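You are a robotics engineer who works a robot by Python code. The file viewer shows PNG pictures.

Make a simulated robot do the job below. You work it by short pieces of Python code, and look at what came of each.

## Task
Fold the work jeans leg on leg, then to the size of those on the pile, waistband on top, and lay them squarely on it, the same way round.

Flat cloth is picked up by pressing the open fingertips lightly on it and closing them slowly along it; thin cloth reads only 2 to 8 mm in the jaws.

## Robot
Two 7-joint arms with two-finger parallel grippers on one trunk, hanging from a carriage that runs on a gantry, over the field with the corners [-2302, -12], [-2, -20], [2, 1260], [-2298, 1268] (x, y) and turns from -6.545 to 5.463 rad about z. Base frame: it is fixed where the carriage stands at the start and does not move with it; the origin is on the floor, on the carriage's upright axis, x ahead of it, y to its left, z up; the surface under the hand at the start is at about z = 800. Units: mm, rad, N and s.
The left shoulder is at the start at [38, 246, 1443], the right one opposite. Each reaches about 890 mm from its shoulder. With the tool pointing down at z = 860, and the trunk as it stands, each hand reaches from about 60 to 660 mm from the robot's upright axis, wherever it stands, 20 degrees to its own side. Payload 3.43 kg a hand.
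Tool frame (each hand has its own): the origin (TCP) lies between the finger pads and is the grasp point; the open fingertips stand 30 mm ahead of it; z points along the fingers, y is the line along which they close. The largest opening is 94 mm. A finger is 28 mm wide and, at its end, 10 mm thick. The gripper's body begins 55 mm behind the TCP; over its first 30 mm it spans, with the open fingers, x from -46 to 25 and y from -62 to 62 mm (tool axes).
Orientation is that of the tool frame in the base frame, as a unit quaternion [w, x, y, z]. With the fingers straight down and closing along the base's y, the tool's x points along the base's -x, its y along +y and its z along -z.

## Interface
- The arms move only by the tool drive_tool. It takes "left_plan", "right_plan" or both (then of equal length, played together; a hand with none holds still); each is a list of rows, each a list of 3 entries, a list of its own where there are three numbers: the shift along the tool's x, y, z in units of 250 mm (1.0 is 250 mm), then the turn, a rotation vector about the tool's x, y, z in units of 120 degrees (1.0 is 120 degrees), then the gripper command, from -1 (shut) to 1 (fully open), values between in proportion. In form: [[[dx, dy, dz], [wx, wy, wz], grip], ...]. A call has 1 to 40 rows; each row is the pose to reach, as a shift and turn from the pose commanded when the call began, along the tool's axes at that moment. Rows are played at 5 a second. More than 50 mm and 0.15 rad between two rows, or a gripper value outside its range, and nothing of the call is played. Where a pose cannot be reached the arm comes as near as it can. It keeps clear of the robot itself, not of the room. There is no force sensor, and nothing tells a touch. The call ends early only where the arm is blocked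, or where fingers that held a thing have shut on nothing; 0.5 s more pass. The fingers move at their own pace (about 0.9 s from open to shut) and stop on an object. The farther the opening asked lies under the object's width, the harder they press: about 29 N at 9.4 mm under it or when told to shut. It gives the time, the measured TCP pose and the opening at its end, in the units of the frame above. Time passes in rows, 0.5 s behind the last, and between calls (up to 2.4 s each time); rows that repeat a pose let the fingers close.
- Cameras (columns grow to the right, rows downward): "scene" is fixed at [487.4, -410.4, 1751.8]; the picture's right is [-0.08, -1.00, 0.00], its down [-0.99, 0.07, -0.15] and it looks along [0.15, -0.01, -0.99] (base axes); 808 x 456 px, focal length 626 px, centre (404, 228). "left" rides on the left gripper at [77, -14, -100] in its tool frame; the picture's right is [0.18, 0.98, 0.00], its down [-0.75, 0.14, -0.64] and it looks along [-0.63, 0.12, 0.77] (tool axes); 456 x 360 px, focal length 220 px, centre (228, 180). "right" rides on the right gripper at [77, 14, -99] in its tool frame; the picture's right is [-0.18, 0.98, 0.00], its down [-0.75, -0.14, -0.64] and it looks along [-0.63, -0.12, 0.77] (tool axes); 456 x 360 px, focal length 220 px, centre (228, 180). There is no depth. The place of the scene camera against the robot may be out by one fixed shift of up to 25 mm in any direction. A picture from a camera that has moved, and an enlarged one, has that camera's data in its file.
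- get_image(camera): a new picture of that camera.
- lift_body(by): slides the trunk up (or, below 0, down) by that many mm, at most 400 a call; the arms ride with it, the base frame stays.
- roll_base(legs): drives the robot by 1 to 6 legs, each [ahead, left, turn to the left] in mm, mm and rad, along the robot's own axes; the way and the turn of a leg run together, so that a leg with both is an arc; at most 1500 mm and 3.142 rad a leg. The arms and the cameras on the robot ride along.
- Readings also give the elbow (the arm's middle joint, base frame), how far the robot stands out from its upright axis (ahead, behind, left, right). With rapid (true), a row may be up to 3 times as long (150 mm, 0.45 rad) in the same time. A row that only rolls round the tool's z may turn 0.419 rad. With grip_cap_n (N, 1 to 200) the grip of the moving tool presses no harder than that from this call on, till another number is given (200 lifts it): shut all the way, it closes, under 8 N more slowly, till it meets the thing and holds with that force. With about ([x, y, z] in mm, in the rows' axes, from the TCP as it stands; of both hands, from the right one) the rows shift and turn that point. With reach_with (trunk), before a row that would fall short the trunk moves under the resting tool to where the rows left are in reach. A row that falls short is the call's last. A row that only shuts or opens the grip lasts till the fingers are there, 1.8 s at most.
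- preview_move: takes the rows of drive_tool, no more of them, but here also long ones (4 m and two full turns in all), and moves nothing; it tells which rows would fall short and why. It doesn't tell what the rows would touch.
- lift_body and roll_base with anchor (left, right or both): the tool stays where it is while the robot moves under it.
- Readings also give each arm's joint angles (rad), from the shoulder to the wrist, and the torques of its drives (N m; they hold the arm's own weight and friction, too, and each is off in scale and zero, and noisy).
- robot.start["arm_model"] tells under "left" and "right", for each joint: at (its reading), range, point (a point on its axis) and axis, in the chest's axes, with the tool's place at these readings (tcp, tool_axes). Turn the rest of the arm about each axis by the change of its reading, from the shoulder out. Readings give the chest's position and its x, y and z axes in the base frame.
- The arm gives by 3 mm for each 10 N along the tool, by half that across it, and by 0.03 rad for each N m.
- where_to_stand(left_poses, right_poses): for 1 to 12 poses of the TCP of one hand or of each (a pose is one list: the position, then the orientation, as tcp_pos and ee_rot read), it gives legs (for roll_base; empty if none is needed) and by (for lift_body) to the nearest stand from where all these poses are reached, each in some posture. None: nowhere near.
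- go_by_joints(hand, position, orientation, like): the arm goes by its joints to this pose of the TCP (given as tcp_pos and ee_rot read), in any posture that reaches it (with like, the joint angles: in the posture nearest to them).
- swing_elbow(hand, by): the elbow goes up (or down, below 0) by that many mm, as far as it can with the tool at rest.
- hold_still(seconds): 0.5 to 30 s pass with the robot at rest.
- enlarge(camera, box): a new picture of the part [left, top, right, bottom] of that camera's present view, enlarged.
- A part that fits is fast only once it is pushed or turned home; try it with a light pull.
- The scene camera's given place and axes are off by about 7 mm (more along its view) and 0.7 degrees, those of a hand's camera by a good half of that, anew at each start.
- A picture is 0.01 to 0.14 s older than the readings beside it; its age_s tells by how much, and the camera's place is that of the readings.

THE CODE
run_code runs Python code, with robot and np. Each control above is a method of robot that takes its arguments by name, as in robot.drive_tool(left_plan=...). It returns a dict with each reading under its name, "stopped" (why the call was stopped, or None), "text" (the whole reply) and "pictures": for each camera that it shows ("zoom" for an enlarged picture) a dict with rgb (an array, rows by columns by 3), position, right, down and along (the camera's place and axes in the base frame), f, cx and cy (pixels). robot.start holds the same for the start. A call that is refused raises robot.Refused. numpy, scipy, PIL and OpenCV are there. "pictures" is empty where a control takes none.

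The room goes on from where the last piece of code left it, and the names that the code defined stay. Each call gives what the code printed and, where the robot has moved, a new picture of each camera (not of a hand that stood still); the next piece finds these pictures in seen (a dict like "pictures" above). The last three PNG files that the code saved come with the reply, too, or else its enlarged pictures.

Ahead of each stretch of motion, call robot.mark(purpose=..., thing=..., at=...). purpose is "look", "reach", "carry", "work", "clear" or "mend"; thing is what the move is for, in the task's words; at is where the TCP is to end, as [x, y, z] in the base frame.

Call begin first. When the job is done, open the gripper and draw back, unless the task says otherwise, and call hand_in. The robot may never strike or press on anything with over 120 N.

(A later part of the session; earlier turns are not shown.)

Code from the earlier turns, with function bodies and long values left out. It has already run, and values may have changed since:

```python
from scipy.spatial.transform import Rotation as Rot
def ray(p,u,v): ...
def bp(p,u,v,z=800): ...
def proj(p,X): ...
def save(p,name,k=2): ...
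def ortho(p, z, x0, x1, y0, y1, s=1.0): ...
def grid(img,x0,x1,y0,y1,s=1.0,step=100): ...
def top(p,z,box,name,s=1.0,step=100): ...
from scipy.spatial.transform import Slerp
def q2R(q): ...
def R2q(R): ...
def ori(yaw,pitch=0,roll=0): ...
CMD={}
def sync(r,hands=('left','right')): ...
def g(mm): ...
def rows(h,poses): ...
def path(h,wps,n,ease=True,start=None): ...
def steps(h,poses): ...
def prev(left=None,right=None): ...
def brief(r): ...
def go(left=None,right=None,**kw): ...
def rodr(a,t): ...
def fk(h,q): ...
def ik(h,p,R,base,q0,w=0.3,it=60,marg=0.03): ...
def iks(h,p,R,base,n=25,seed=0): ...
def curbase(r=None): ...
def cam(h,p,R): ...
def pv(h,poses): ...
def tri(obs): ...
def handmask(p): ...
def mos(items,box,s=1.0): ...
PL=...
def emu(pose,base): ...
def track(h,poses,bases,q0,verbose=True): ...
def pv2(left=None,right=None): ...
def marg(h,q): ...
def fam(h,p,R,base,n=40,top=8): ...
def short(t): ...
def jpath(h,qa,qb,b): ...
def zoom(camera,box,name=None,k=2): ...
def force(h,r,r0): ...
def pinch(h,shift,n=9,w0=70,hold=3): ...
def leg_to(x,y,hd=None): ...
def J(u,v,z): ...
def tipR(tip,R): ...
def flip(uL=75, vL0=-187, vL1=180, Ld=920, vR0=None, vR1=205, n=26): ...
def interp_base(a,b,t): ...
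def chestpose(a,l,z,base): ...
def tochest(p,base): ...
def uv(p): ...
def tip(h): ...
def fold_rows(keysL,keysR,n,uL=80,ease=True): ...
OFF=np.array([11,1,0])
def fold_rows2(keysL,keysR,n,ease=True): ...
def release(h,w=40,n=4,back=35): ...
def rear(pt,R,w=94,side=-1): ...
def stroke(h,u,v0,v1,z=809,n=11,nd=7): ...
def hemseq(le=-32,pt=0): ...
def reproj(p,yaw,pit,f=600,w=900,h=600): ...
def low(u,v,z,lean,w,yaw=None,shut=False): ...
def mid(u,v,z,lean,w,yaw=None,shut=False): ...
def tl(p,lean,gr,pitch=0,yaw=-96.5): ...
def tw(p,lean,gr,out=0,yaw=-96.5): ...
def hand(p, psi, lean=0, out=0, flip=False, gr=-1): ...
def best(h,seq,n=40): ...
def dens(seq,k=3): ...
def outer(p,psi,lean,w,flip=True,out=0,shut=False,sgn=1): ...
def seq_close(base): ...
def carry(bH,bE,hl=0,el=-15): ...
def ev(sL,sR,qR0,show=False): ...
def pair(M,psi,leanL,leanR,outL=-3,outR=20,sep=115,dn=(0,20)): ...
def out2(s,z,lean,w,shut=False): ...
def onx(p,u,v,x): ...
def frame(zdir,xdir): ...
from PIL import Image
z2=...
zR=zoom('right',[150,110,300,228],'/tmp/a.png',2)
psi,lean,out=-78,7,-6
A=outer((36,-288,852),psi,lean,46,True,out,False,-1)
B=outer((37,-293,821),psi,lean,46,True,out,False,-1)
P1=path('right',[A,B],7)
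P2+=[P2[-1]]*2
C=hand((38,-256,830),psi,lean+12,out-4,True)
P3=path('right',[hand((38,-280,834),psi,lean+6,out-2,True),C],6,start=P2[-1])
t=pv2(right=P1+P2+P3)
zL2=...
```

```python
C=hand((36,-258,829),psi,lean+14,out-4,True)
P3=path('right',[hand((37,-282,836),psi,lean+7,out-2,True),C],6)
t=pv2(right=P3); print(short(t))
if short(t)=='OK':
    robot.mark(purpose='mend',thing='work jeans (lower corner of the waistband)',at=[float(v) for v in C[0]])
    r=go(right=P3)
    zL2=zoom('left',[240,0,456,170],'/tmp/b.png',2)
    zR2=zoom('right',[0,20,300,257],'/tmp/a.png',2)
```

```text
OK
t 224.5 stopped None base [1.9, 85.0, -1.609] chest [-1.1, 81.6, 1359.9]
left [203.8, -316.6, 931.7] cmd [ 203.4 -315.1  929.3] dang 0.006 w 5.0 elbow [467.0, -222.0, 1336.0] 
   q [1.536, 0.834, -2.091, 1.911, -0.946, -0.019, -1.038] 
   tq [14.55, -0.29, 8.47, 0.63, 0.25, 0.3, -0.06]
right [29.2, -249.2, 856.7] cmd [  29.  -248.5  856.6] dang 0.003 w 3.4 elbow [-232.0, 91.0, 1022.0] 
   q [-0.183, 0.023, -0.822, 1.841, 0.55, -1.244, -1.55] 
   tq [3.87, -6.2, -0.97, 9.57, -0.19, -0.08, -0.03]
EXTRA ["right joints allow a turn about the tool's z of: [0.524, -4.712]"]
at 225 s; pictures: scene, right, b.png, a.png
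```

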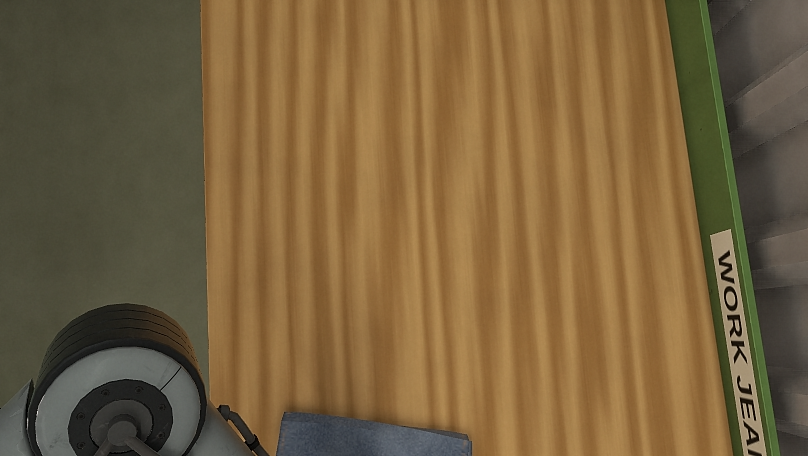

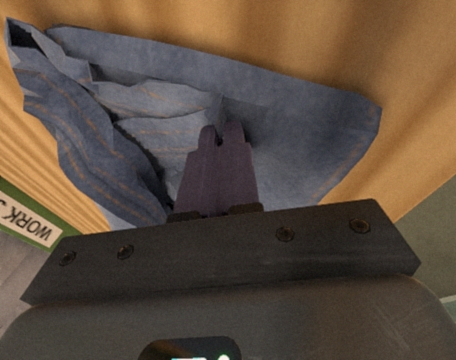

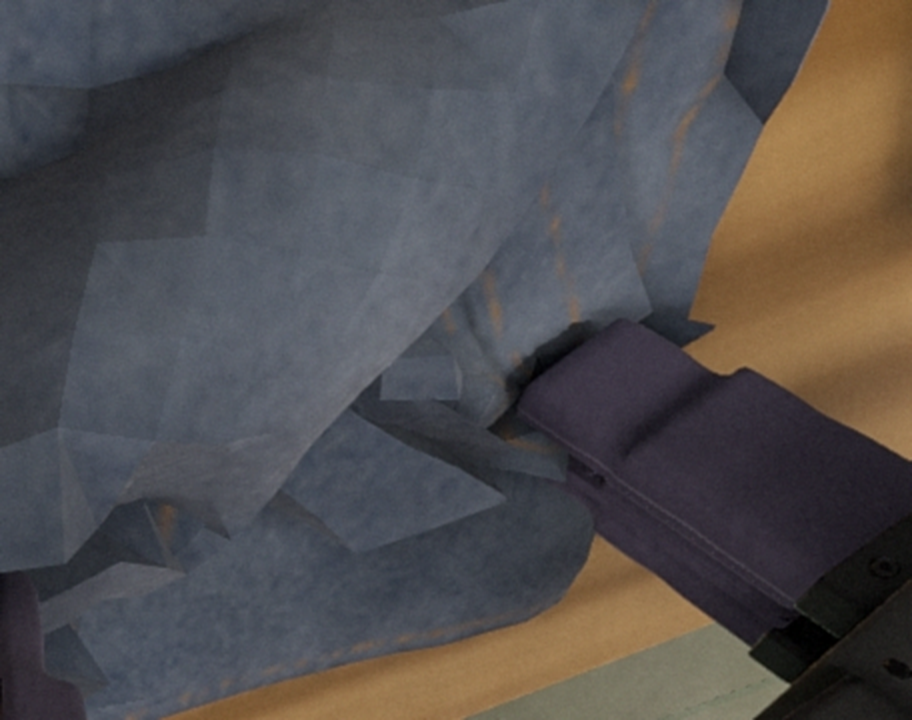

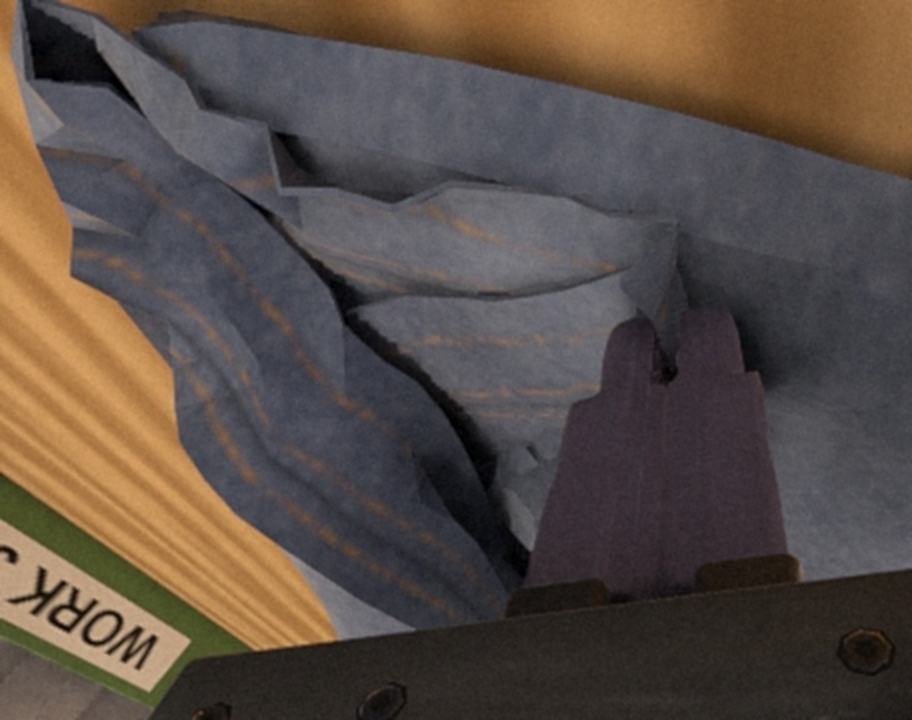

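```python
ps,ln,ou=psi,lean+14,out-4
rel=[hand((36,-258,826),ps,ln,ou,True,g(10)),hand((36,-258,826),ps,ln,ou,True,g(22)),hand((36,-258,828),ps,ln,ou,True,g(32)),hand((34,-254,840),ps,ln,ou,True,g(38))]
for tp,psi_,lean_,out_ in [((95,-252,882),-55,38,0),((90,-250,885),-50,40,0)]:
    pre=hand(tp,psi_,lean_,out_,True,g(52))
    P=rel+path('right',[hand((55,-246,875),-68,28,-5,True,g(45)),pre],7,start=rel[-1])
    c=cam('right',pre[0],pre[1])
    print(steps('right',P),short(pv2(right=P)),c['position'].round(),[proj(c,X).round().tolist() for X in [(158,-320,835),(198,-312,900),(30,-430,820),(36,-258,825)]])
```

```text
(np.float64(15.9), 0.092) OK [ -20. -221.  974.] [[189.0, 117.0], [147.0, 175.0], [113.0, -133.0], [306.0, 33.0]]
(np.float64(17.9), 0.108) OK [ -30. -227.  974.] [[190.0, 109.0], [144.0, 164.0], [126.0, -158.0], [310.0, 42.0]]
at 225 s; pictures: scene
```

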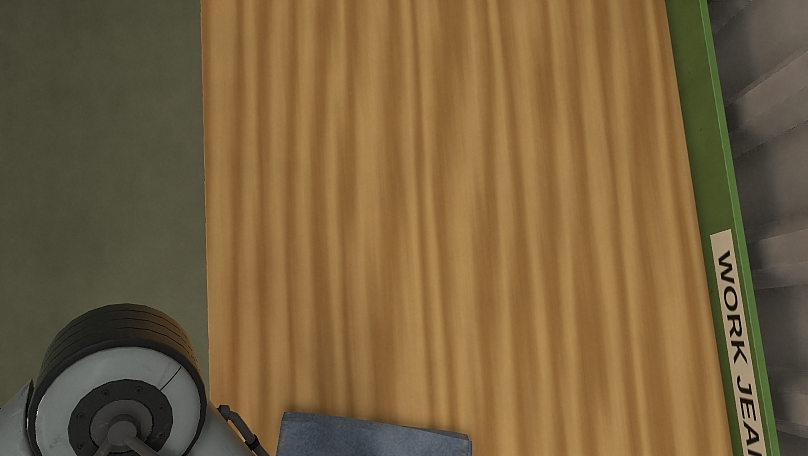

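```python
pre=hand((100,-262,885),-52,42,0,True,g(52))
P=rel+path('right',[hand((55,-248,875),-68,30,-5,True,g(45)),pre],7,start=rel[-1])
t=pv2(right=P); print(short(t))
if short(t)=='OK':
    robot.mark(purpose='mend',thing='work jeans (upper corner of the waistband)',at=[float(v) for v in pre[0]])
    r=go(right=P)
    pr=robot.get_image(camera='right')['pictures']['right']; pl=robot.get_image(camera='left')['pictures']['left']
    zL2=zoom('left',[200,0,420,174],'/tmp/b.png',2)
    zR2=zoom('right',[90,10,330,199],'/tmp/a.png',2)
```

```text
OK
t 232.3 stopped None base [1.9, 85.0, -1.609] chest [-1.1, 81.9, 1360.0]
left [203.6, -316.2, 931.6] cmd [ 203.4 -315.1  929.3] dang 0.006 w 5.0 elbow [467.0, -222.0, 1336.0] 
   q [1.536, 0.834, -2.091, 1.911, -0.946, -0.019, -1.038] 
   tq [14.81, 0.5, 7.81, 0.56, 0.22, 0.3, -0.12]
right [87.9, -245.6, 906.7] cmd [  87.6 -246.2  907.3] dang 0.003 w 52.6 elbow [-283.0, 56.0, 1022.0] 
   q [-0.056, 0.183, -1.086, 1.918, 0.442, -1.0, -1.623] 
   tq [5.14, -5.18, 0.65, 11.11, -0.05, 0.67, 0.04]
EXTRA ["right joints allow a turn about the tool's z of: [1.047, -4.363]"]
at 232 s; pictures: scene, right, b.png, a.png
```

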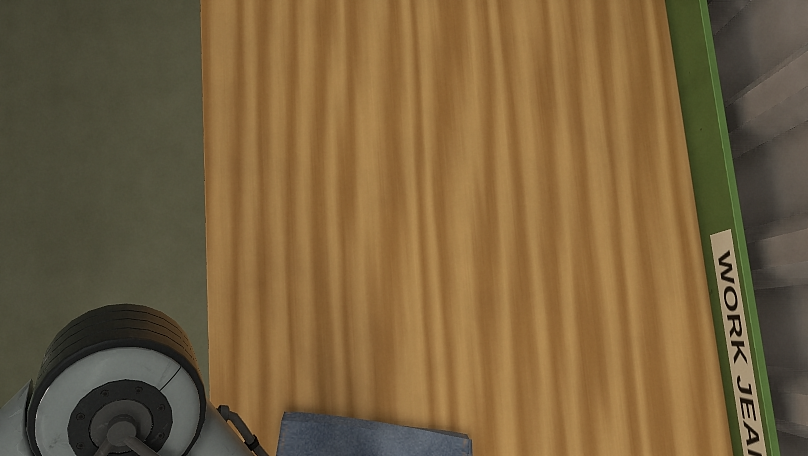

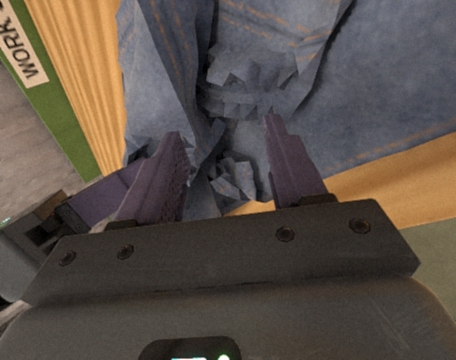

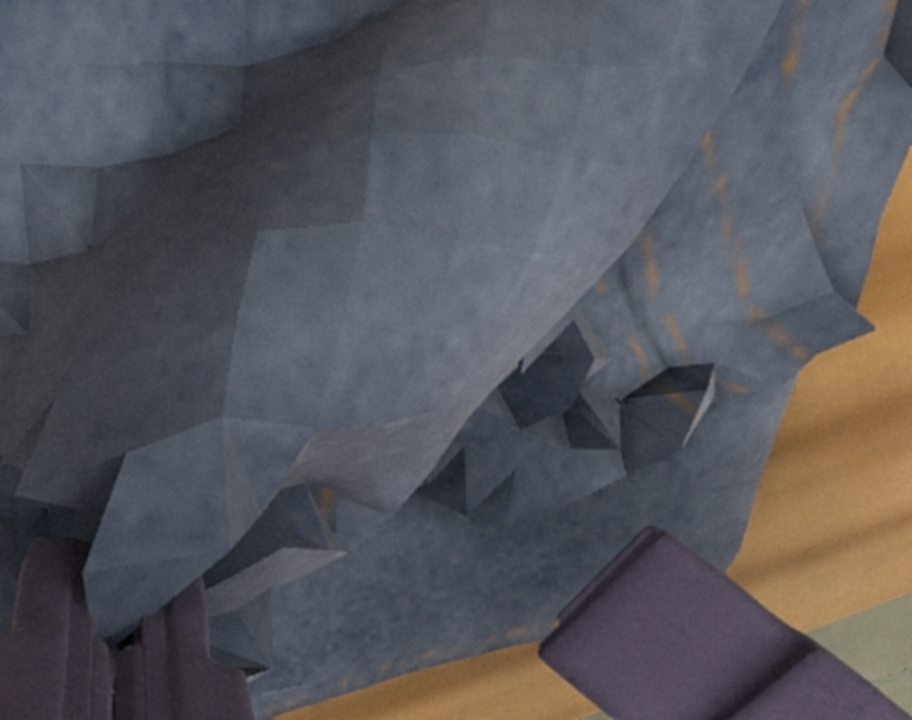

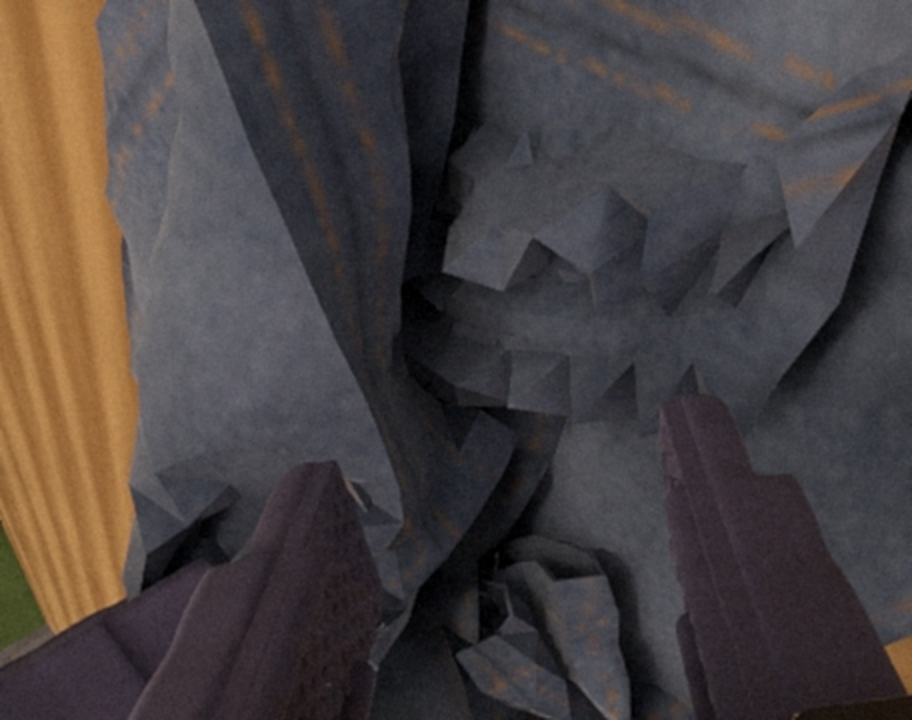

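```python
print(tri([(zR,430/2,262/2),(zR2,515/2,435/2)]))
print(tri([(zR,372/2,258/2),(zR2,480/2,412/2)]))
zR3=zoom('right',[160,90,270,177],'/tmp/a.png',2)
for z in (825,840,855,870): print(z,bp(zR2,515/2,435/2,z).round(),bp(zR,430/2,262/2,z).round(), bp(zR2,410/2,570/2,z).round(), bp(zR2,560/2,420/2,z).round(),bp(zR2,600/2,575/2,z).round())
```

```text
(array([  47.3, -256.4,  917.2]), [[1.8, -5.0], [-4.1, 3.3]])
(array([  34.5, -255.2,  928.8]), [[2.7, -6.6], [-6.1, 4.7]])
825 [ 159. -296.  825.] [ 159. -312.  825.] [ 260. -311.  825.] [ 141. -287.  825.] [ 176. -253.  825.]
840 [ 140. -290.  840.] [ 141. -303.  840.] [ 232. -303.  840.] [ 125. -281.  840.] [ 156. -251.  840.]
855 [ 122. -283.  855.] [ 123. -294.  855.] [ 203. -295.  855.] [ 108. -276.  855.] [ 136. -249.  855.]
870 [ 103. -277.  870.] [ 105. -285.  870.] [ 174. -287.  870.] [  92. -270.  870.] [ 115. -247.  870.]
at 232 s; pictures: a.png
```

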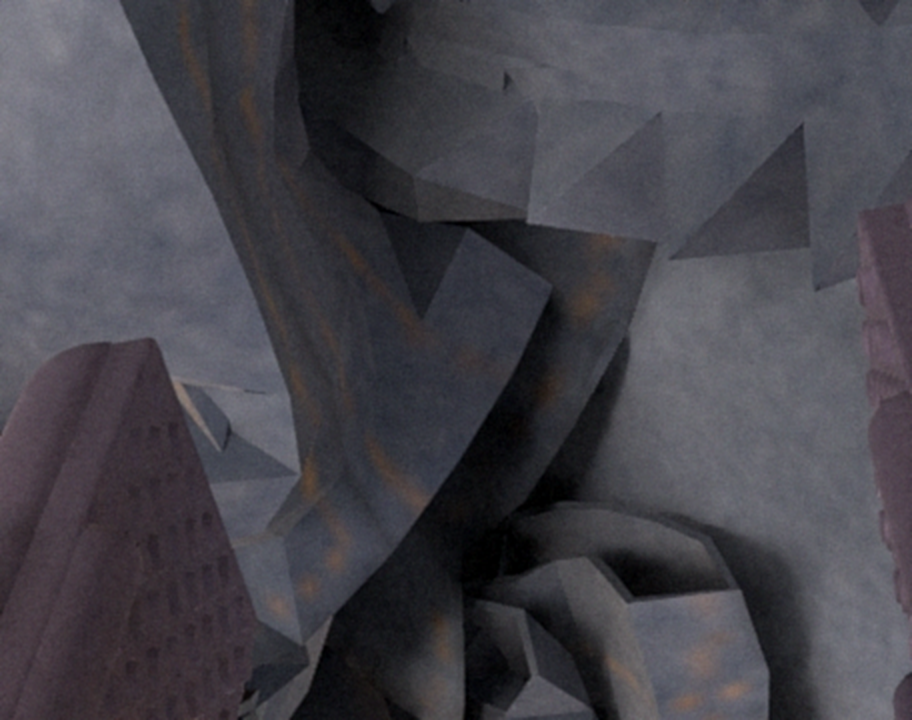

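```python
zL3=zoom('left',[235,85,335,164],'/tmp/b.png',2)
for nm,(u,v) in dict(corner=(550,287),c2=(470,230),yoke1=(428,503),yoke2=(312,470),seamtop=(305,640),far=(655,242),farb=(530,500)).items():
    print(nm,[ (bp(zR3,u/2,v/2,z).round().tolist(), (proj(zL3,bp(zR3,u/2,v/2,z))*2).round().tolist()) for z in (825,845,865,885)])
```

```text
corner [([158.0, -295.0, 825.0], [192.0, 155.0]), ([134.0, -287.0, 845.0], [492.0, 212.0]), ([109.0, -278.0, 865.0], [825.0, 276.0]), ([85.0, -269.0, 885.0], [1196.0, 347.0])]
c2 [([162.0, -309.0, 825.0], [131.0, 49.0]), ([137.0, -298.0, 845.0], [449.0, 119.0]), ([112.0, -288.0, 865.0], [798.0, 196.0]), ([87.0, -277.0, 885.0], [1184.0, 281.0])]
yoke1 [([216.0, -298.0, 825.0], [-306.0, 343.0]), ([183.0, -289.0, 845.0], [37.0, 383.0]), ([151.0, -280.0, 865.0], [418.0, 427.0]), ([119.0, -271.0, 885.0], [843.0, 476.0])]
yoke2 [([235.0, -319.0, 825.0], [-559.0, 242.0]), ([200.0, -307.0, 845.0], [-172.0, 293.0]), ([165.0, -295.0, 865.0], [253.0, 350.0]), ([130.0, -283.0, 885.0], [721.0, 413.0])]
seamtop [([281.0, -309.0, 825.0], [-898.0, 496.0]), ([239.0, -298.0, 845.0], [-497.0, 522.0]), ([198.0, -288.0, 865.0], [-52.0, 550.0]), ([157.0, -277.0, 885.0], [444.0, 582.0])]
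far [([139.0, -286.0, 825.0], [377.0, 162.0]), ([117.0, -278.0, 845.0], [654.0, 217.0]), ([95.0, -271.0, 865.0], [963.0, 279.0]), ([73.0, -264.0, 885.0], [1308.0, 349.0])]
farb [([195.0, -284.0, 825.0], [-88.0, 377.0]), ([165.0, -277.0, 845.0], [224.0, 413.0]), ([136.0, -269.0, 865.0], [573.0, 452.0]), ([106.0, -262.0, 885.0], [967.0, 496.0])]
at 232 s; pictures: b.png
```

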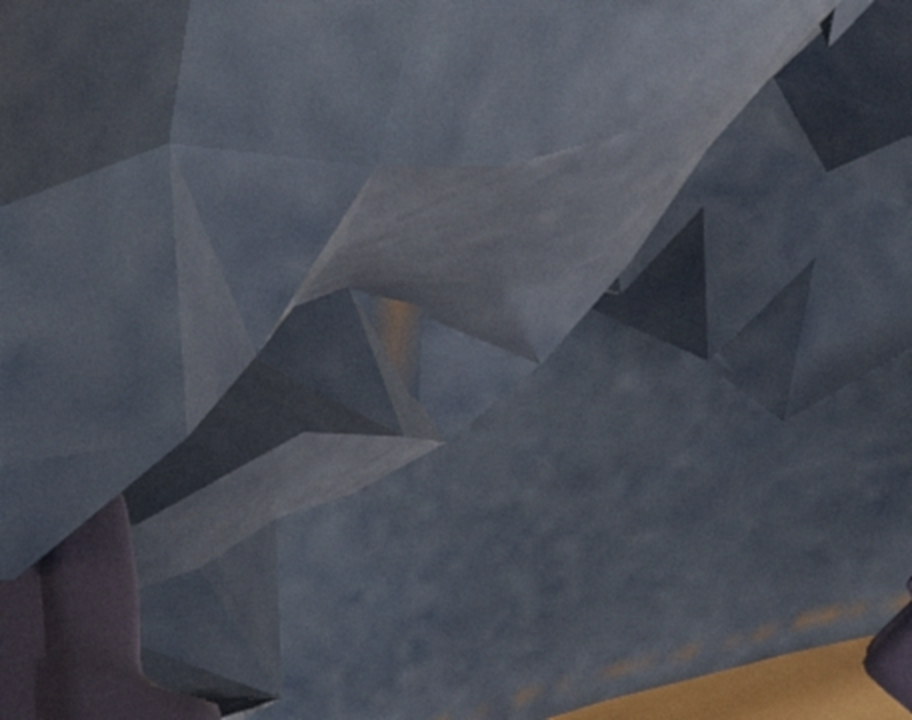

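```python
pU=hand((228,-352,872),-38,-32,0,True)
P3=path('left',[hand((211,-330,888),-34,-22,0,True),pU],7)
t=pv2(P3); print(steps('left',P3),short(t))
if short(t)=='OK':
    robot.mark(purpose='mend',thing='work jeans (upper corner of the waistband)',at=[float(v) for v in pU[0]])
    r=go(P3)
    pr=robot.get_image(camera='right')['pictures']['right']; pl=robot.get_image(camera='left')['pictures']['left']
    zL2=zoom('left',[150,0,370,174],'/tmp/b.png',2)
    zR2=zoom('right',[90,10,330,199],'/tmp/a.png',2)
```

```text
(np.float64(12.5), 0.068) OK
t 234.1 stopped None base [1.9, 85.0, -1.609] chest [-1.3, 81.8, 1360.0]
left [240.0, -363.5, 898.8] cmd [ 240.5 -361.8  897.4] dang 0.005 w 5.0 elbow [449.0, -233.0, 1309.0] 
   q [1.438, 0.763, -2.122, 1.421, -0.881, 0.553, -1.501] 
   tq [16.65, 2.17, 7.94, -1.89, 0.11, 0.55, 0.03]
right [87.6, -245.8, 906.7] cmd [  87.6 -246.2  907.3] dang 0.003 w 52.6 elbow [-283.0, 56.0, 1022.0] 
   q [-0.056, 0.183, -1.086, 1.918, 0.442, -1.0, -1.623] 
   tq [5.06, -5.6, 0.7, 10.84, -0.09, 0.7, 0.02]
EXTRA ["left joints allow a turn about the tool's z of: [1.745, -4.712]"]
at 234 s; pictures: scene, left, b.png, a.png
```

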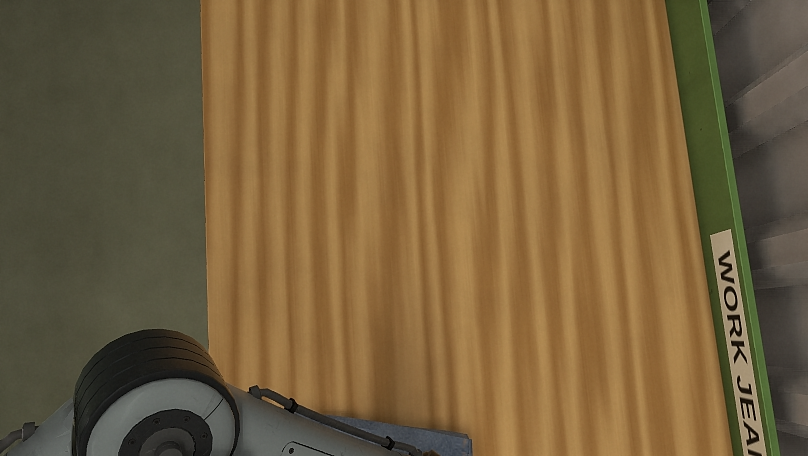

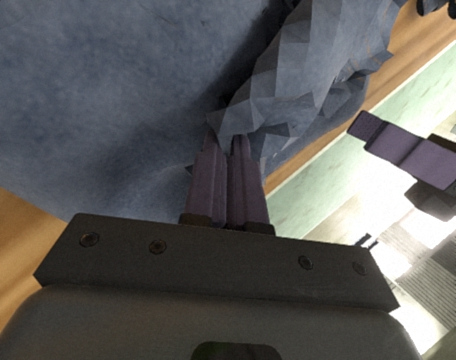

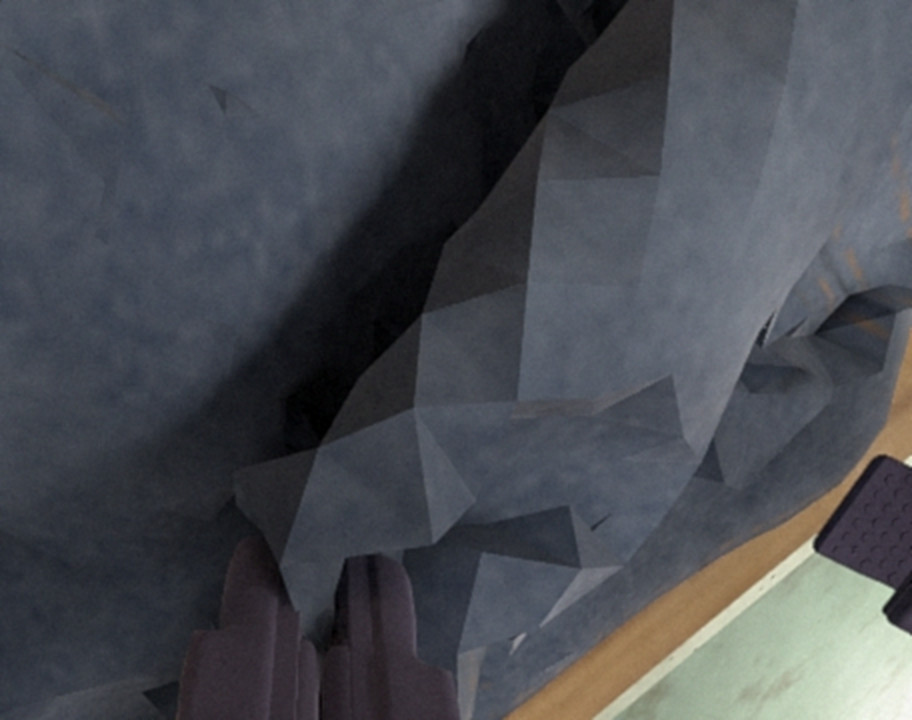

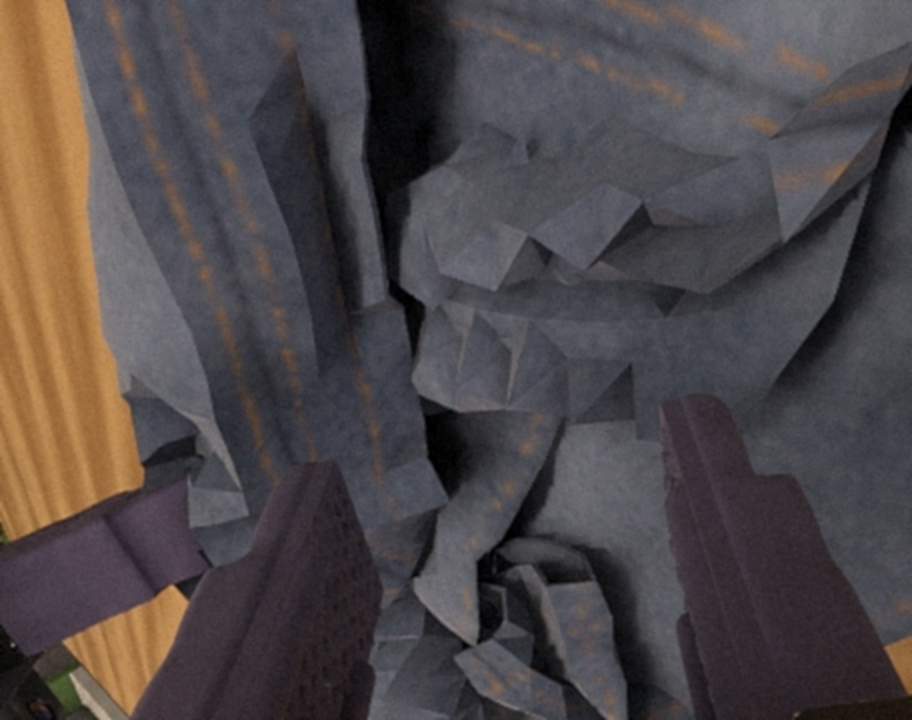

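```python
zR3=zoom('right',[140,80,250,167],'/tmp/a.png',2)
zL3=zoom('left',[250,20,400,138],'/tmp/b.png',2)
for nm,(u,v) in dict(corner=(447,500),c2=(430,460),e1=(388,298),e2=(368,100),y1=(270,475),y0=(205,280),sh=(245,515),sh2=(190,525)).items():
    print(nm,[ (bp(zR2,u/2,v/2,z).round().tolist(), (proj(zL2,bp(zR2,u/2,v/2,z))*2).round().tolist()) for z in (835,850,865,880)])
```

```text
corner [([191.0, -303.0, 835.0], [437.0, 546.0]), ([168.0, -295.0, 850.0], [561.0, 536.0]), ([144.0, -287.0, 865.0], [687.0, 524.0]), ([121.0, -279.0, 880.0], [816.0, 513.0])]
c2 [([183.0, -313.0, 835.0], [454.0, 494.0]), ([160.0, -304.0, 850.0], [580.0, 488.0]), ([138.0, -295.0, 865.0], [709.0, 482.0]), ([115.0, -286.0, 880.0], [838.0, 476.0])]
e1 [([144.0, -341.0, 835.0], [566.0, 279.0]), ([126.0, -329.0, 850.0], [693.0, 297.0]), ([108.0, -317.0, 865.0], [818.0, 316.0]), ([89.0, -305.0, 880.0], [942.0, 334.0])]
e2 [([102.0, -357.0, 835.0], [724.0, 61.0]), ([88.0, -344.0, 850.0], [840.0, 108.0]), ([75.0, -330.0, 865.0], [952.0, 153.0]), ([61.0, -316.0, 880.0], [1061.0, 197.0])]
y1 [([272.0, -380.0, 835.0], [-58.0, 559.0]), ([240.0, -363.0, 850.0], [179.0, 543.0]), ([207.0, -347.0, 865.0], [402.0, 527.0]), ([175.0, -331.0, 880.0], [611.0, 512.0])]
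y0 [([204.0, -416.0, 835.0], [143.0, 71.0]), ([179.0, -396.0, 850.0], [392.0, 131.0]), ([154.0, -375.0, 865.0], [613.0, 185.0]), ([129.0, -355.0, 880.0], [810.0, 233.0])]
sh [([320.0, -394.0, 835.0], [-369.0, 703.0]), ([283.0, -376.0, 850.0], [-69.0, 664.0]), ([245.0, -358.0, 865.0], [208.0, 628.0]), ([207.0, -340.0, 880.0], [462.0, 595.0])]
sh2 [([386.0, -436.0, 835.0], [-1178.0, 885.0]), ([341.0, -413.0, 850.0], [-643.0, 801.0]), ([296.0, -391.0, 865.0], [-194.0, 731.0]), ([251.0, -368.0, 880.0], [188.0, 670.0])]
at 234 s; pictures: a.png, b.png
```

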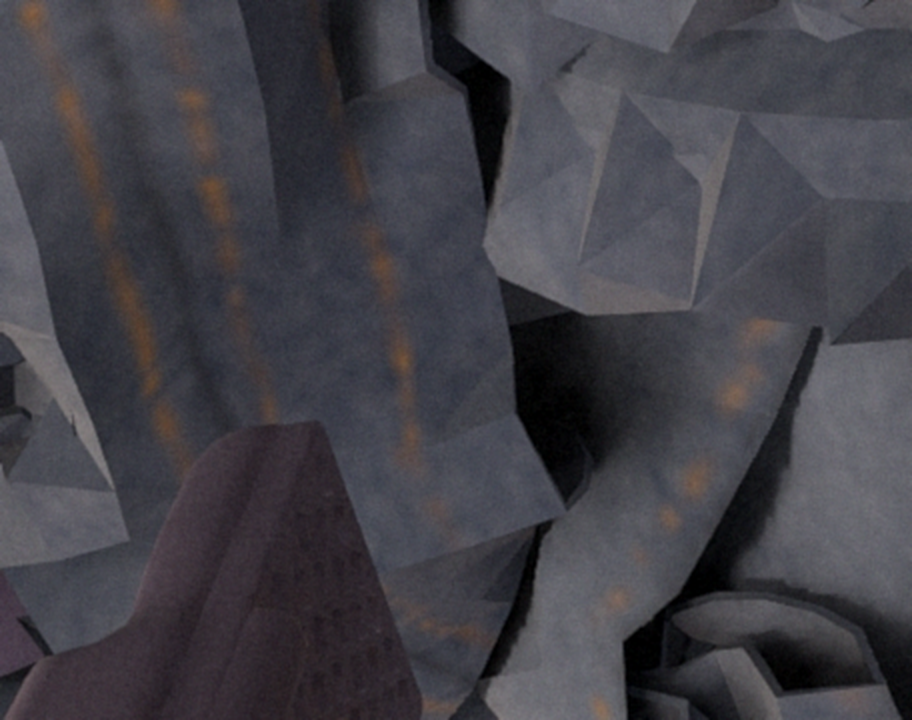

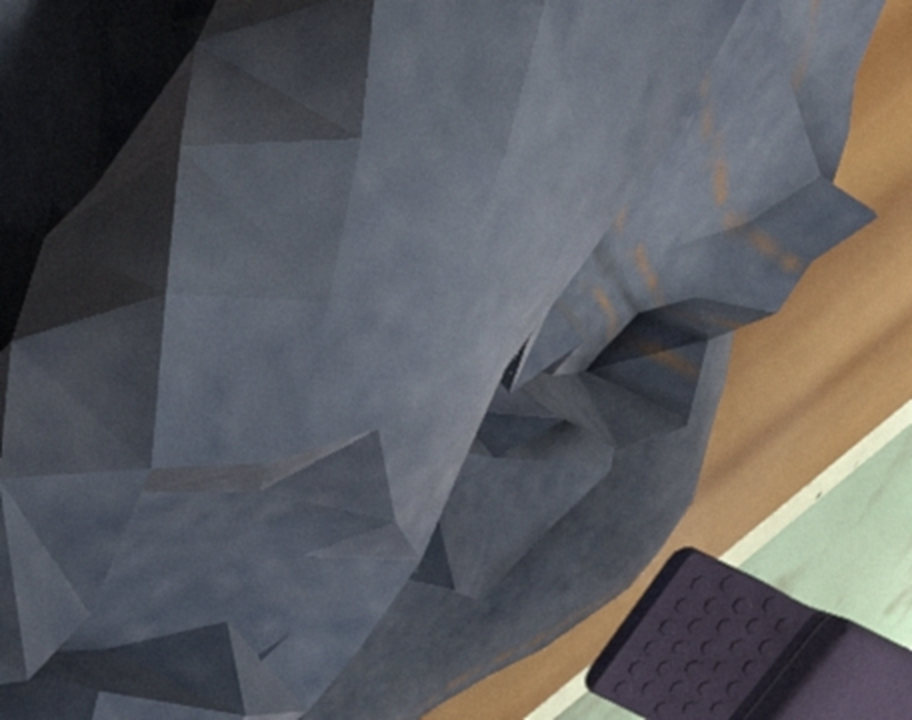

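```python
S=np.array([179,-307,863.])
for zd in [(-0.15,-0.8,-0.58),(0.0,-0.8,-0.6),(0.15,-0.8,-0.58),(0,-0.72,-0.69)]:
    RG=frame(zd,[0.16,-0.56,0.81]); z=RG.apply([0,0,1])
    A=(tipR(S-z*25,RG),RG,g(46)); B=(tipR(S+z*20,RG),RG,g(46))
    P=path('right',[A],11); P+=path('right',[B],3,start=A)
    out_=[]
    for fl,psi_,ln_ in [(False,-90,45),(False,-80,45)]:
        F=hand((48,-272,845),psi_,ln_,0,fl)
        Q=path('right',[(tipR((110,-285,885),Slerp([0,1],Rot.concatenate([RG,F[1]]))(0.6)),Slerp([0,1],Rot.concatenate([RG,F[1]]))(0.6),-1),F],14,start=B)
        out_.append(short(pv2(right=P+Q)))
    print(zd,steps('right',P),out_)
```

```text
(-0.15, -0.8, -0.58) (np.float64(18.7), 0.161) ['OK', 'OK']
(0.0, -0.8, -0.6) (np.float64(18.7), 0.158) ['OK', 'OK']
(0.15, -0.8, -0.58) (np.float64(18.7), 0.157) ['OK', 'OK']
(0, -0.72, -0.69) (np.float64(18.7), 0.153) ['OK', 'OK']
at 234 s; pictures: scene
```

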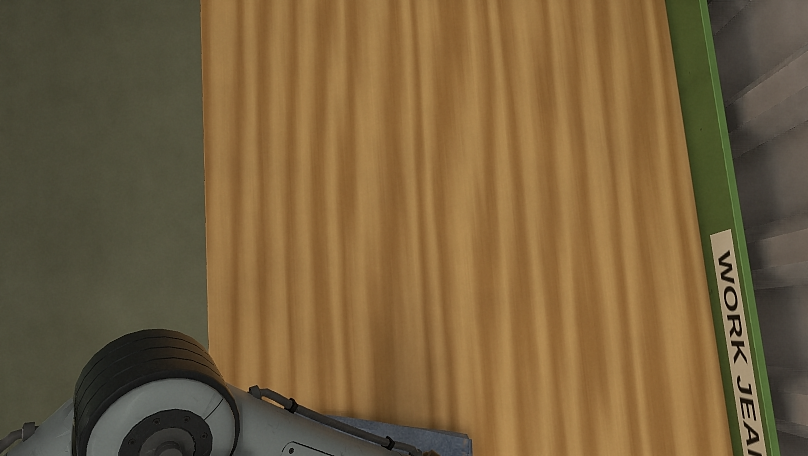

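```python
RG=frame((-0.12,-0.8,-0.58),[0.16,-0.56,0.81]); z=RG.apply([0,0,1])
A=(tipR(S-z*32,RG),RG,g(48))
Rm=Slerp([0,1],Rot.concatenate([CMD['right'][1],RG]))(0.6)
P=path('right',[(tipR((150,-265,892),Rm),Rm,g(50)),A],14)
t=pv2(right=P); print(steps('right',P),short(t))
if short(t)=='OK':
    robot.mark(purpose='mend',thing='work jeans (upper corner of the waistband)',at=[float(v) for v in A[0]])
    r=go(right=P)
    zR4=zoom('right',[120,30,320,188],'/tmp/a.png',2)
    zL2=zoom('left',[200,20,420,194],'/tmp/b.png',2)
    print([(proj(zR4,X)*2).round().tolist() for X in [(172,-297,848),(188,-320,880),S,S+z*20]])
```

```text
(np.float64(9.0), 0.126) OK
t 238.3 stopped None base [2.0, 85.0, -1.609] chest [-1.0, 81.9, 1360.1]
left [241.0, -363.4, 899.8] cmd [ 240.5 -361.8  897.4] dang 0.007 w 5.0 elbow [450.0, -233.0, 1310.0] 
   q [1.44, 0.764, -2.121, 1.424, -0.881, 0.552, -1.501] 
   tq [16.47, 1.6, 8.38, -1.18, 0.15, 0.68, -0.09]
right [187.3, -257.3, 899.4] cmd [ 186.5 -257.2  899.1] dang 0.006 w 49.5 elbow [-128.0, -166.0, 1127.0] 
   q [0.778, -0.304, -1.986, 1.29, 0.031, -1.717, -1.379] 
   tq [11.36, -9.48, 7.29, 6.44, 0.84, -0.28, -0.05]
EXTRA ["right joints allow a turn about the tool's z of: [1.047, -1.222]"]
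[[538.0, 518.0], [438.0, 313.0], [498.0, 434.0], [498.0, 386.0]]
at 239 s; pictures: scene, right, a.png, b.png
```

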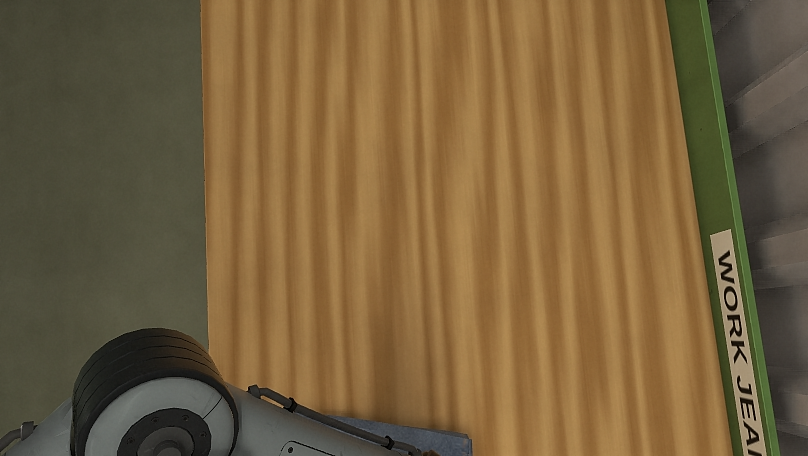

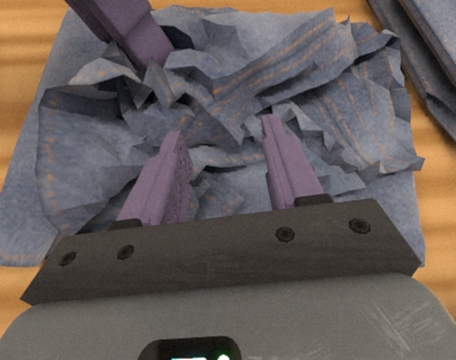

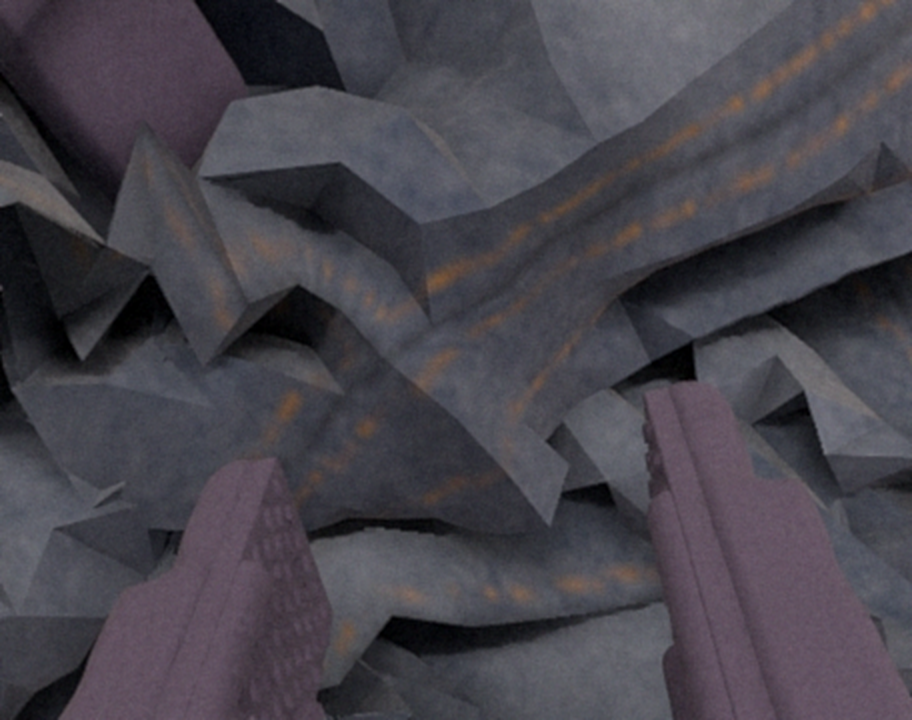

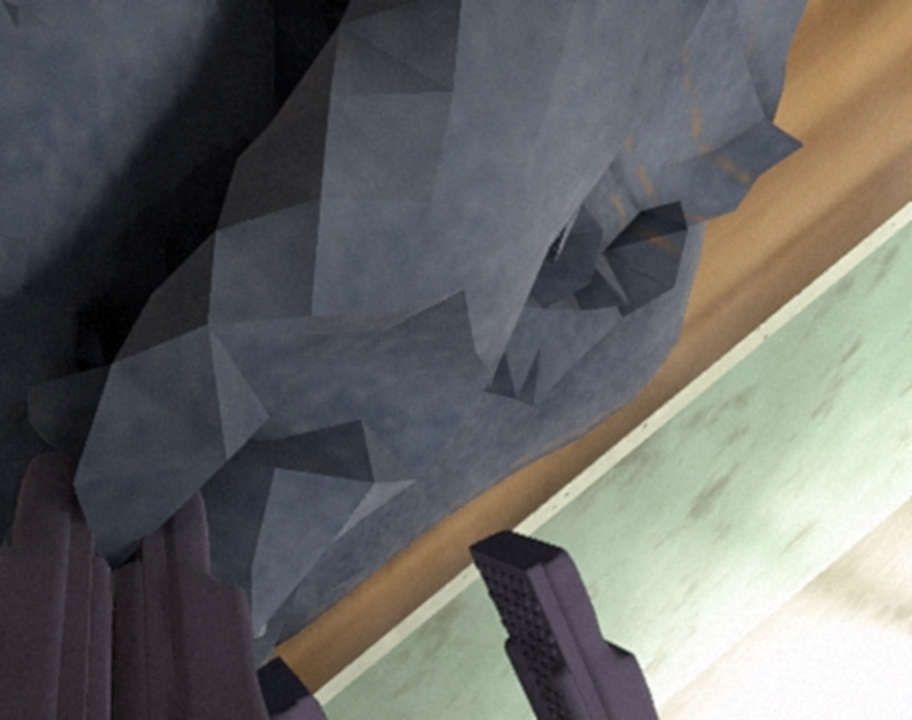

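```python
Xc=tri([(zR2,447/2,500/2),(zR4,550/2,525/2)]); print(Xc)
print(tri([(zR2,430/2,460/2),(zR4,568/2,465/2)]))
print(tri([(zR2,388/2,298/2),(zR4,650/2,360/2)]))
print(tri([(zR3,412/2,455/2),(zR4,515/2,410/2)]))
print('yoke',tri([(zR3,185/2,465/2),(zR4,432/2,280/2)]))
print('sh',tri([(zR2,245/2,515/2),(zR4,428/2,315/2)]))
for z_ in (850,860,870,880): print(z_,bp(zR4,390/2,358/2,z_).round(),bp(zR4,470/2,440/2,z_).round(),bp(zR4,300/2,500/2,z_-20).round())
print([(proj(zR4,tipR((0,0,0),RG)*0+tip('right')+RG.apply([0,s*24,d])).round()*2).tolist() for s in (-1,1) for d in (0,50)])
```

```text
(array([ 169.9, -295.4,  848.6]), [[0.3, 0.3], [-0.0, -0.6]])
(array([ 164.8, -306.7,  847.2]), [[-1.4, -0.6], [0.0, 2.2]])
(array([ 141.7, -337.6,  835.9]), [[3.7, 1.8], [0.4, -5.0]])
(array([ 174.6, -314.5,  856.4]), [[-1.6, -0.6], [-0.0, 1.2]])
yoke (array([ 187.6, -333.4,  873.3]), [[7.2, 2.6], [0.2, -5.9]])
sh (array([ 188.5, -325.1,  884.2]), [[12.2, 4.7], [1.4, -22.9]])
850 [ 196. -332.  850.] [ 183. -313.  850.] [ 217. -313.  830.]
860 [ 196. -325.  860.] [ 184. -308.  860.] [ 216. -309.  840.]
870 [ 196. -319.  870.] [ 185. -303.  870.] [ 215. -304.  850.]
880 [ 196. -313.  880.] [ 185. -297.  880.] [ 214. -299.  860.]
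[[344.0, 556.0], [374.0, 414.0], [660.0, 504.0], [626.0, 366.0]]
at 239 s; pictures: none, as the robot has not moved
```

```python
RG2=frame((-0.10,-0.76,-0.64),[0.38,-0.6,0.7]); z=RG2.apply([0,0,1]); print(RG2.as_matrix().T.round(2))
T=np.array([179,-321,848.])
B=(tipR(T,RG2),RG2,g(46))
P=path('right',[B],5)
old=CMD['right']; CMD['right']=list(B); P2=pinch('right',[-2,-4,0],n=6,w0=46,hold=2); CMD['right']=old
t=pv2(right=P+P2); print(steps('right',P+P2),short(t))
if short(t)=='OK':
    robot.mark(purpose='mend',thing='work jeans (upper corner of the waistband)',at=[float(v) for v in P2[-1][0]])
    r=go(right=P+P2)
    zR4=zoom('right',[120,30,320,188],'/tmp/a.png',2)
```

```text
[[ 0.38 -0.62  0.68]
 [-0.92 -0.17  0.35]
 [-0.1  -0.76 -0.64]]
(np.float64(13.2), 0.064) OK
t 243.0 stopped None base [1.9, 85.0, -1.609] chest [-1.1, 82.0, 1360.1]
left [240.0, -363.2, 899.4] cmd [ 240.5 -361.8  897.4] dang 0.009 w 5.2 elbow [450.0, -232.0, 1309.0] 
   q [1.438, 0.766, -2.119, 1.426, -0.878, 0.552, -1.499] 
   tq [16.36, 3.13, 7.35, -1.36, -0.53, 0.34, -0.15]
right [181.5, -301.5, 867.4] cmd [ 180.  -302.2  867.2] dang 0.004 w 4.0 elbow [-136.0, -167.0, 1124.0] 
   q [0.766, -0.272, -1.89, 1.171, -0.115, -1.529, -1.56] 
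   tq [13.19, -7.89, 6.07, 4.8, 0.81, -0.86, 0.02]
EXTRA ["right joints allow a turn about the tool's z of: [1.396, -1.222]"]
at 243 s; pictures: scene, right, a.png
```

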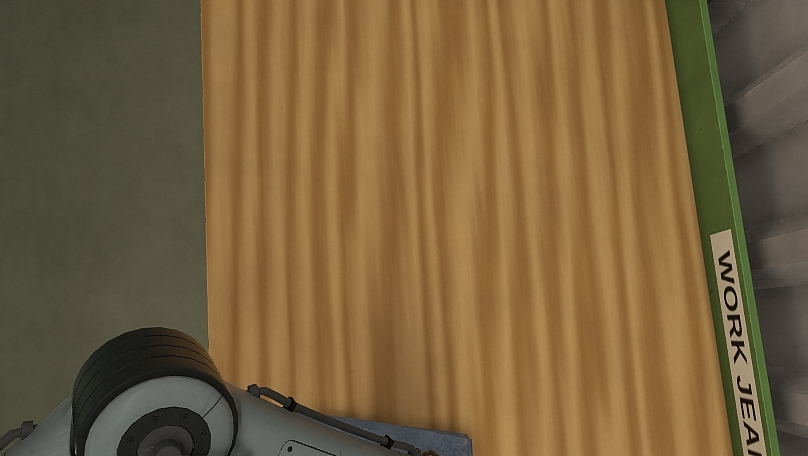

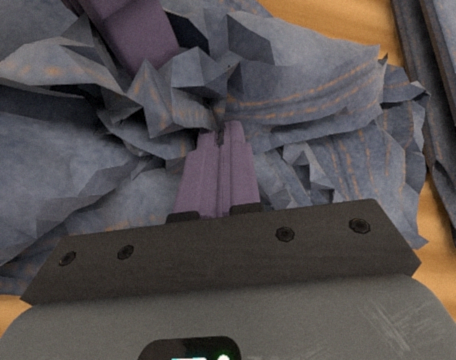

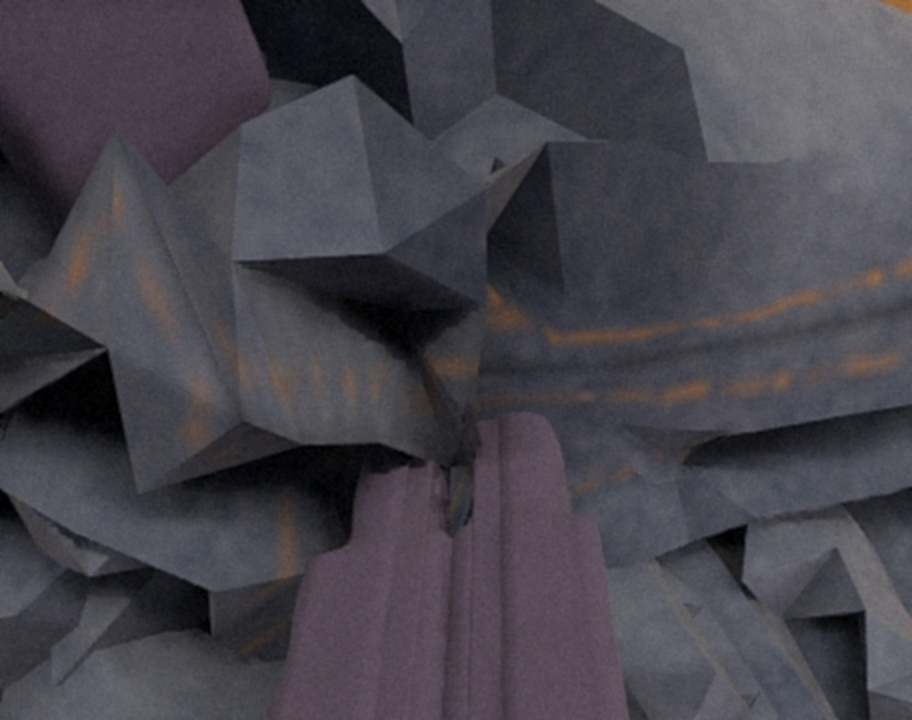

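```python
pL,RL,_=CMD['left']; zl=RL.apply([0,0,1])
L1=[(pL,RL,g(15)),(pL,RL,g(28)),(pL-zl*3,RL,g(38)),(pL-zl*12,RL,g(44)),(pL-zl*28,RL,g(48)),(pL-zl*45,RL,g(52))]
upL=hand((130,-455,960),-10,0,-3,True,g(68))
L2=path('left',[hand((225,-425,950),-25,-15,0,True,g(60)),upL],16,start=L1[-1])
R1=[tuple(CMD['right'])]*6
F=hand((42,-272,852),-88,45,0,False)
sl=Slerp([0,1],Rot.concatenate([CMD['right'][1],F[1]]))
R2=path('right',[(tipR((150,-305,878),sl(0.2)),sl(0.2),-1),(tipR((90,-280,878),sl(0.7)),sl(0.7),-1),F],16)
PLa=L1+L2; PRa=R1+R2
t=pv2(PLa,PRa); print(steps('left',PLa),steps('right',PRa),short(t))
if short(t)=='OK':
    robot.mark(purpose='work',thing='work jeans (waist end, lay the upper corner)',at=[float(v) for v in F[0]])
    r=go(PLa,PRa)
    zL2=zoom('left',[60,20,380,272],'/tmp/b.png',2)
```

```text
(np.float64(17.0), 0.059) (np.float64(13.3), 0.097) OK
t 253.2 stopped None base [2.0, 85.0, -1.609] chest [-0.8, 81.9, 1360.0]
left [130.7, -458.4, 992.0] cmd [ 129.7 -456.5  990. ] dang 0.005 w 68.2 elbow [329.0, -296.0, 1365.0] 
   q [1.627, 0.372, -2.007, 1.389, -1.201, 0.168, -0.682] 
   tq [20.16, 0.76, 8.09, -1.78, -0.05, 0.02, -0.16]
right [42.7, -251.2, 872.5] cmd [  41.3 -250.8  873.2] dang 0.004 w 3.6 elbow [-276.0, -200.0, 1131.0] 
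   q [0.86, 0.143, -1.888, 1.763, -0.716, -1.55, -2.157] 
   tq [13.38, -3.52, 7.0, 6.38, 0.33, -0.75, -0.03]
EXTRA ["left joints allow a turn about the tool's z of: [2.618, -3.665]", "right joints allow a turn about the tool's z of: [6.283, -1.571]"]
at 253 s; pictures: scene, right, left, b.png
```

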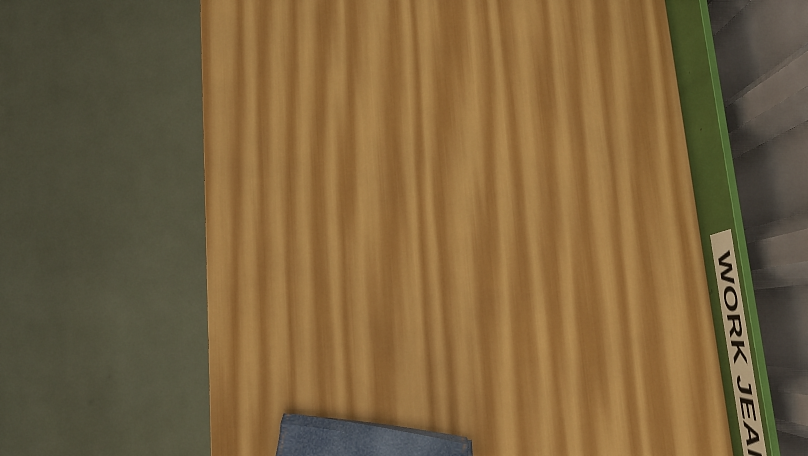

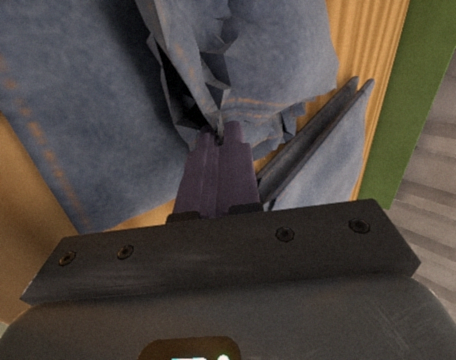

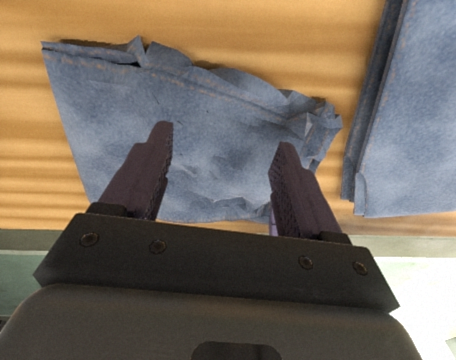

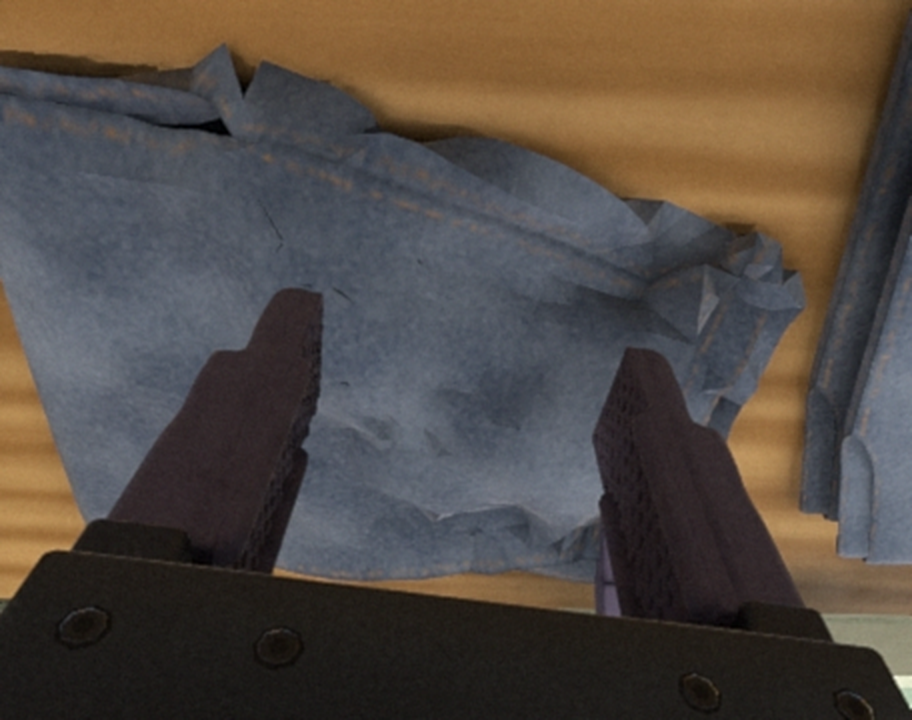

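```python
pl=seen['left']; pr=seen['right']
zR4=zoom('right',[100,0,380,221],'/tmp/a.png',2)
im=mos([(pl,825,PL),(zL2,825,None)],(-80,420,-560,-140),2.0)
Image.fromarray(im).save('/tmp/m.png') if isinstance(im,np.ndarray) else im.save('/tmp/m.png')
sc=seen['scene']
print([(bp(sc,u,v,815)+OFF).round() for u,v in [(284,414),(471,438),(277,455)]])
```

```text
[array([ 383., -226.,  815.]), array([ 329., -493.,  815.]), array([ 327., -214.,  815.])]
at 253 s; pictures: a.png, m.png
```

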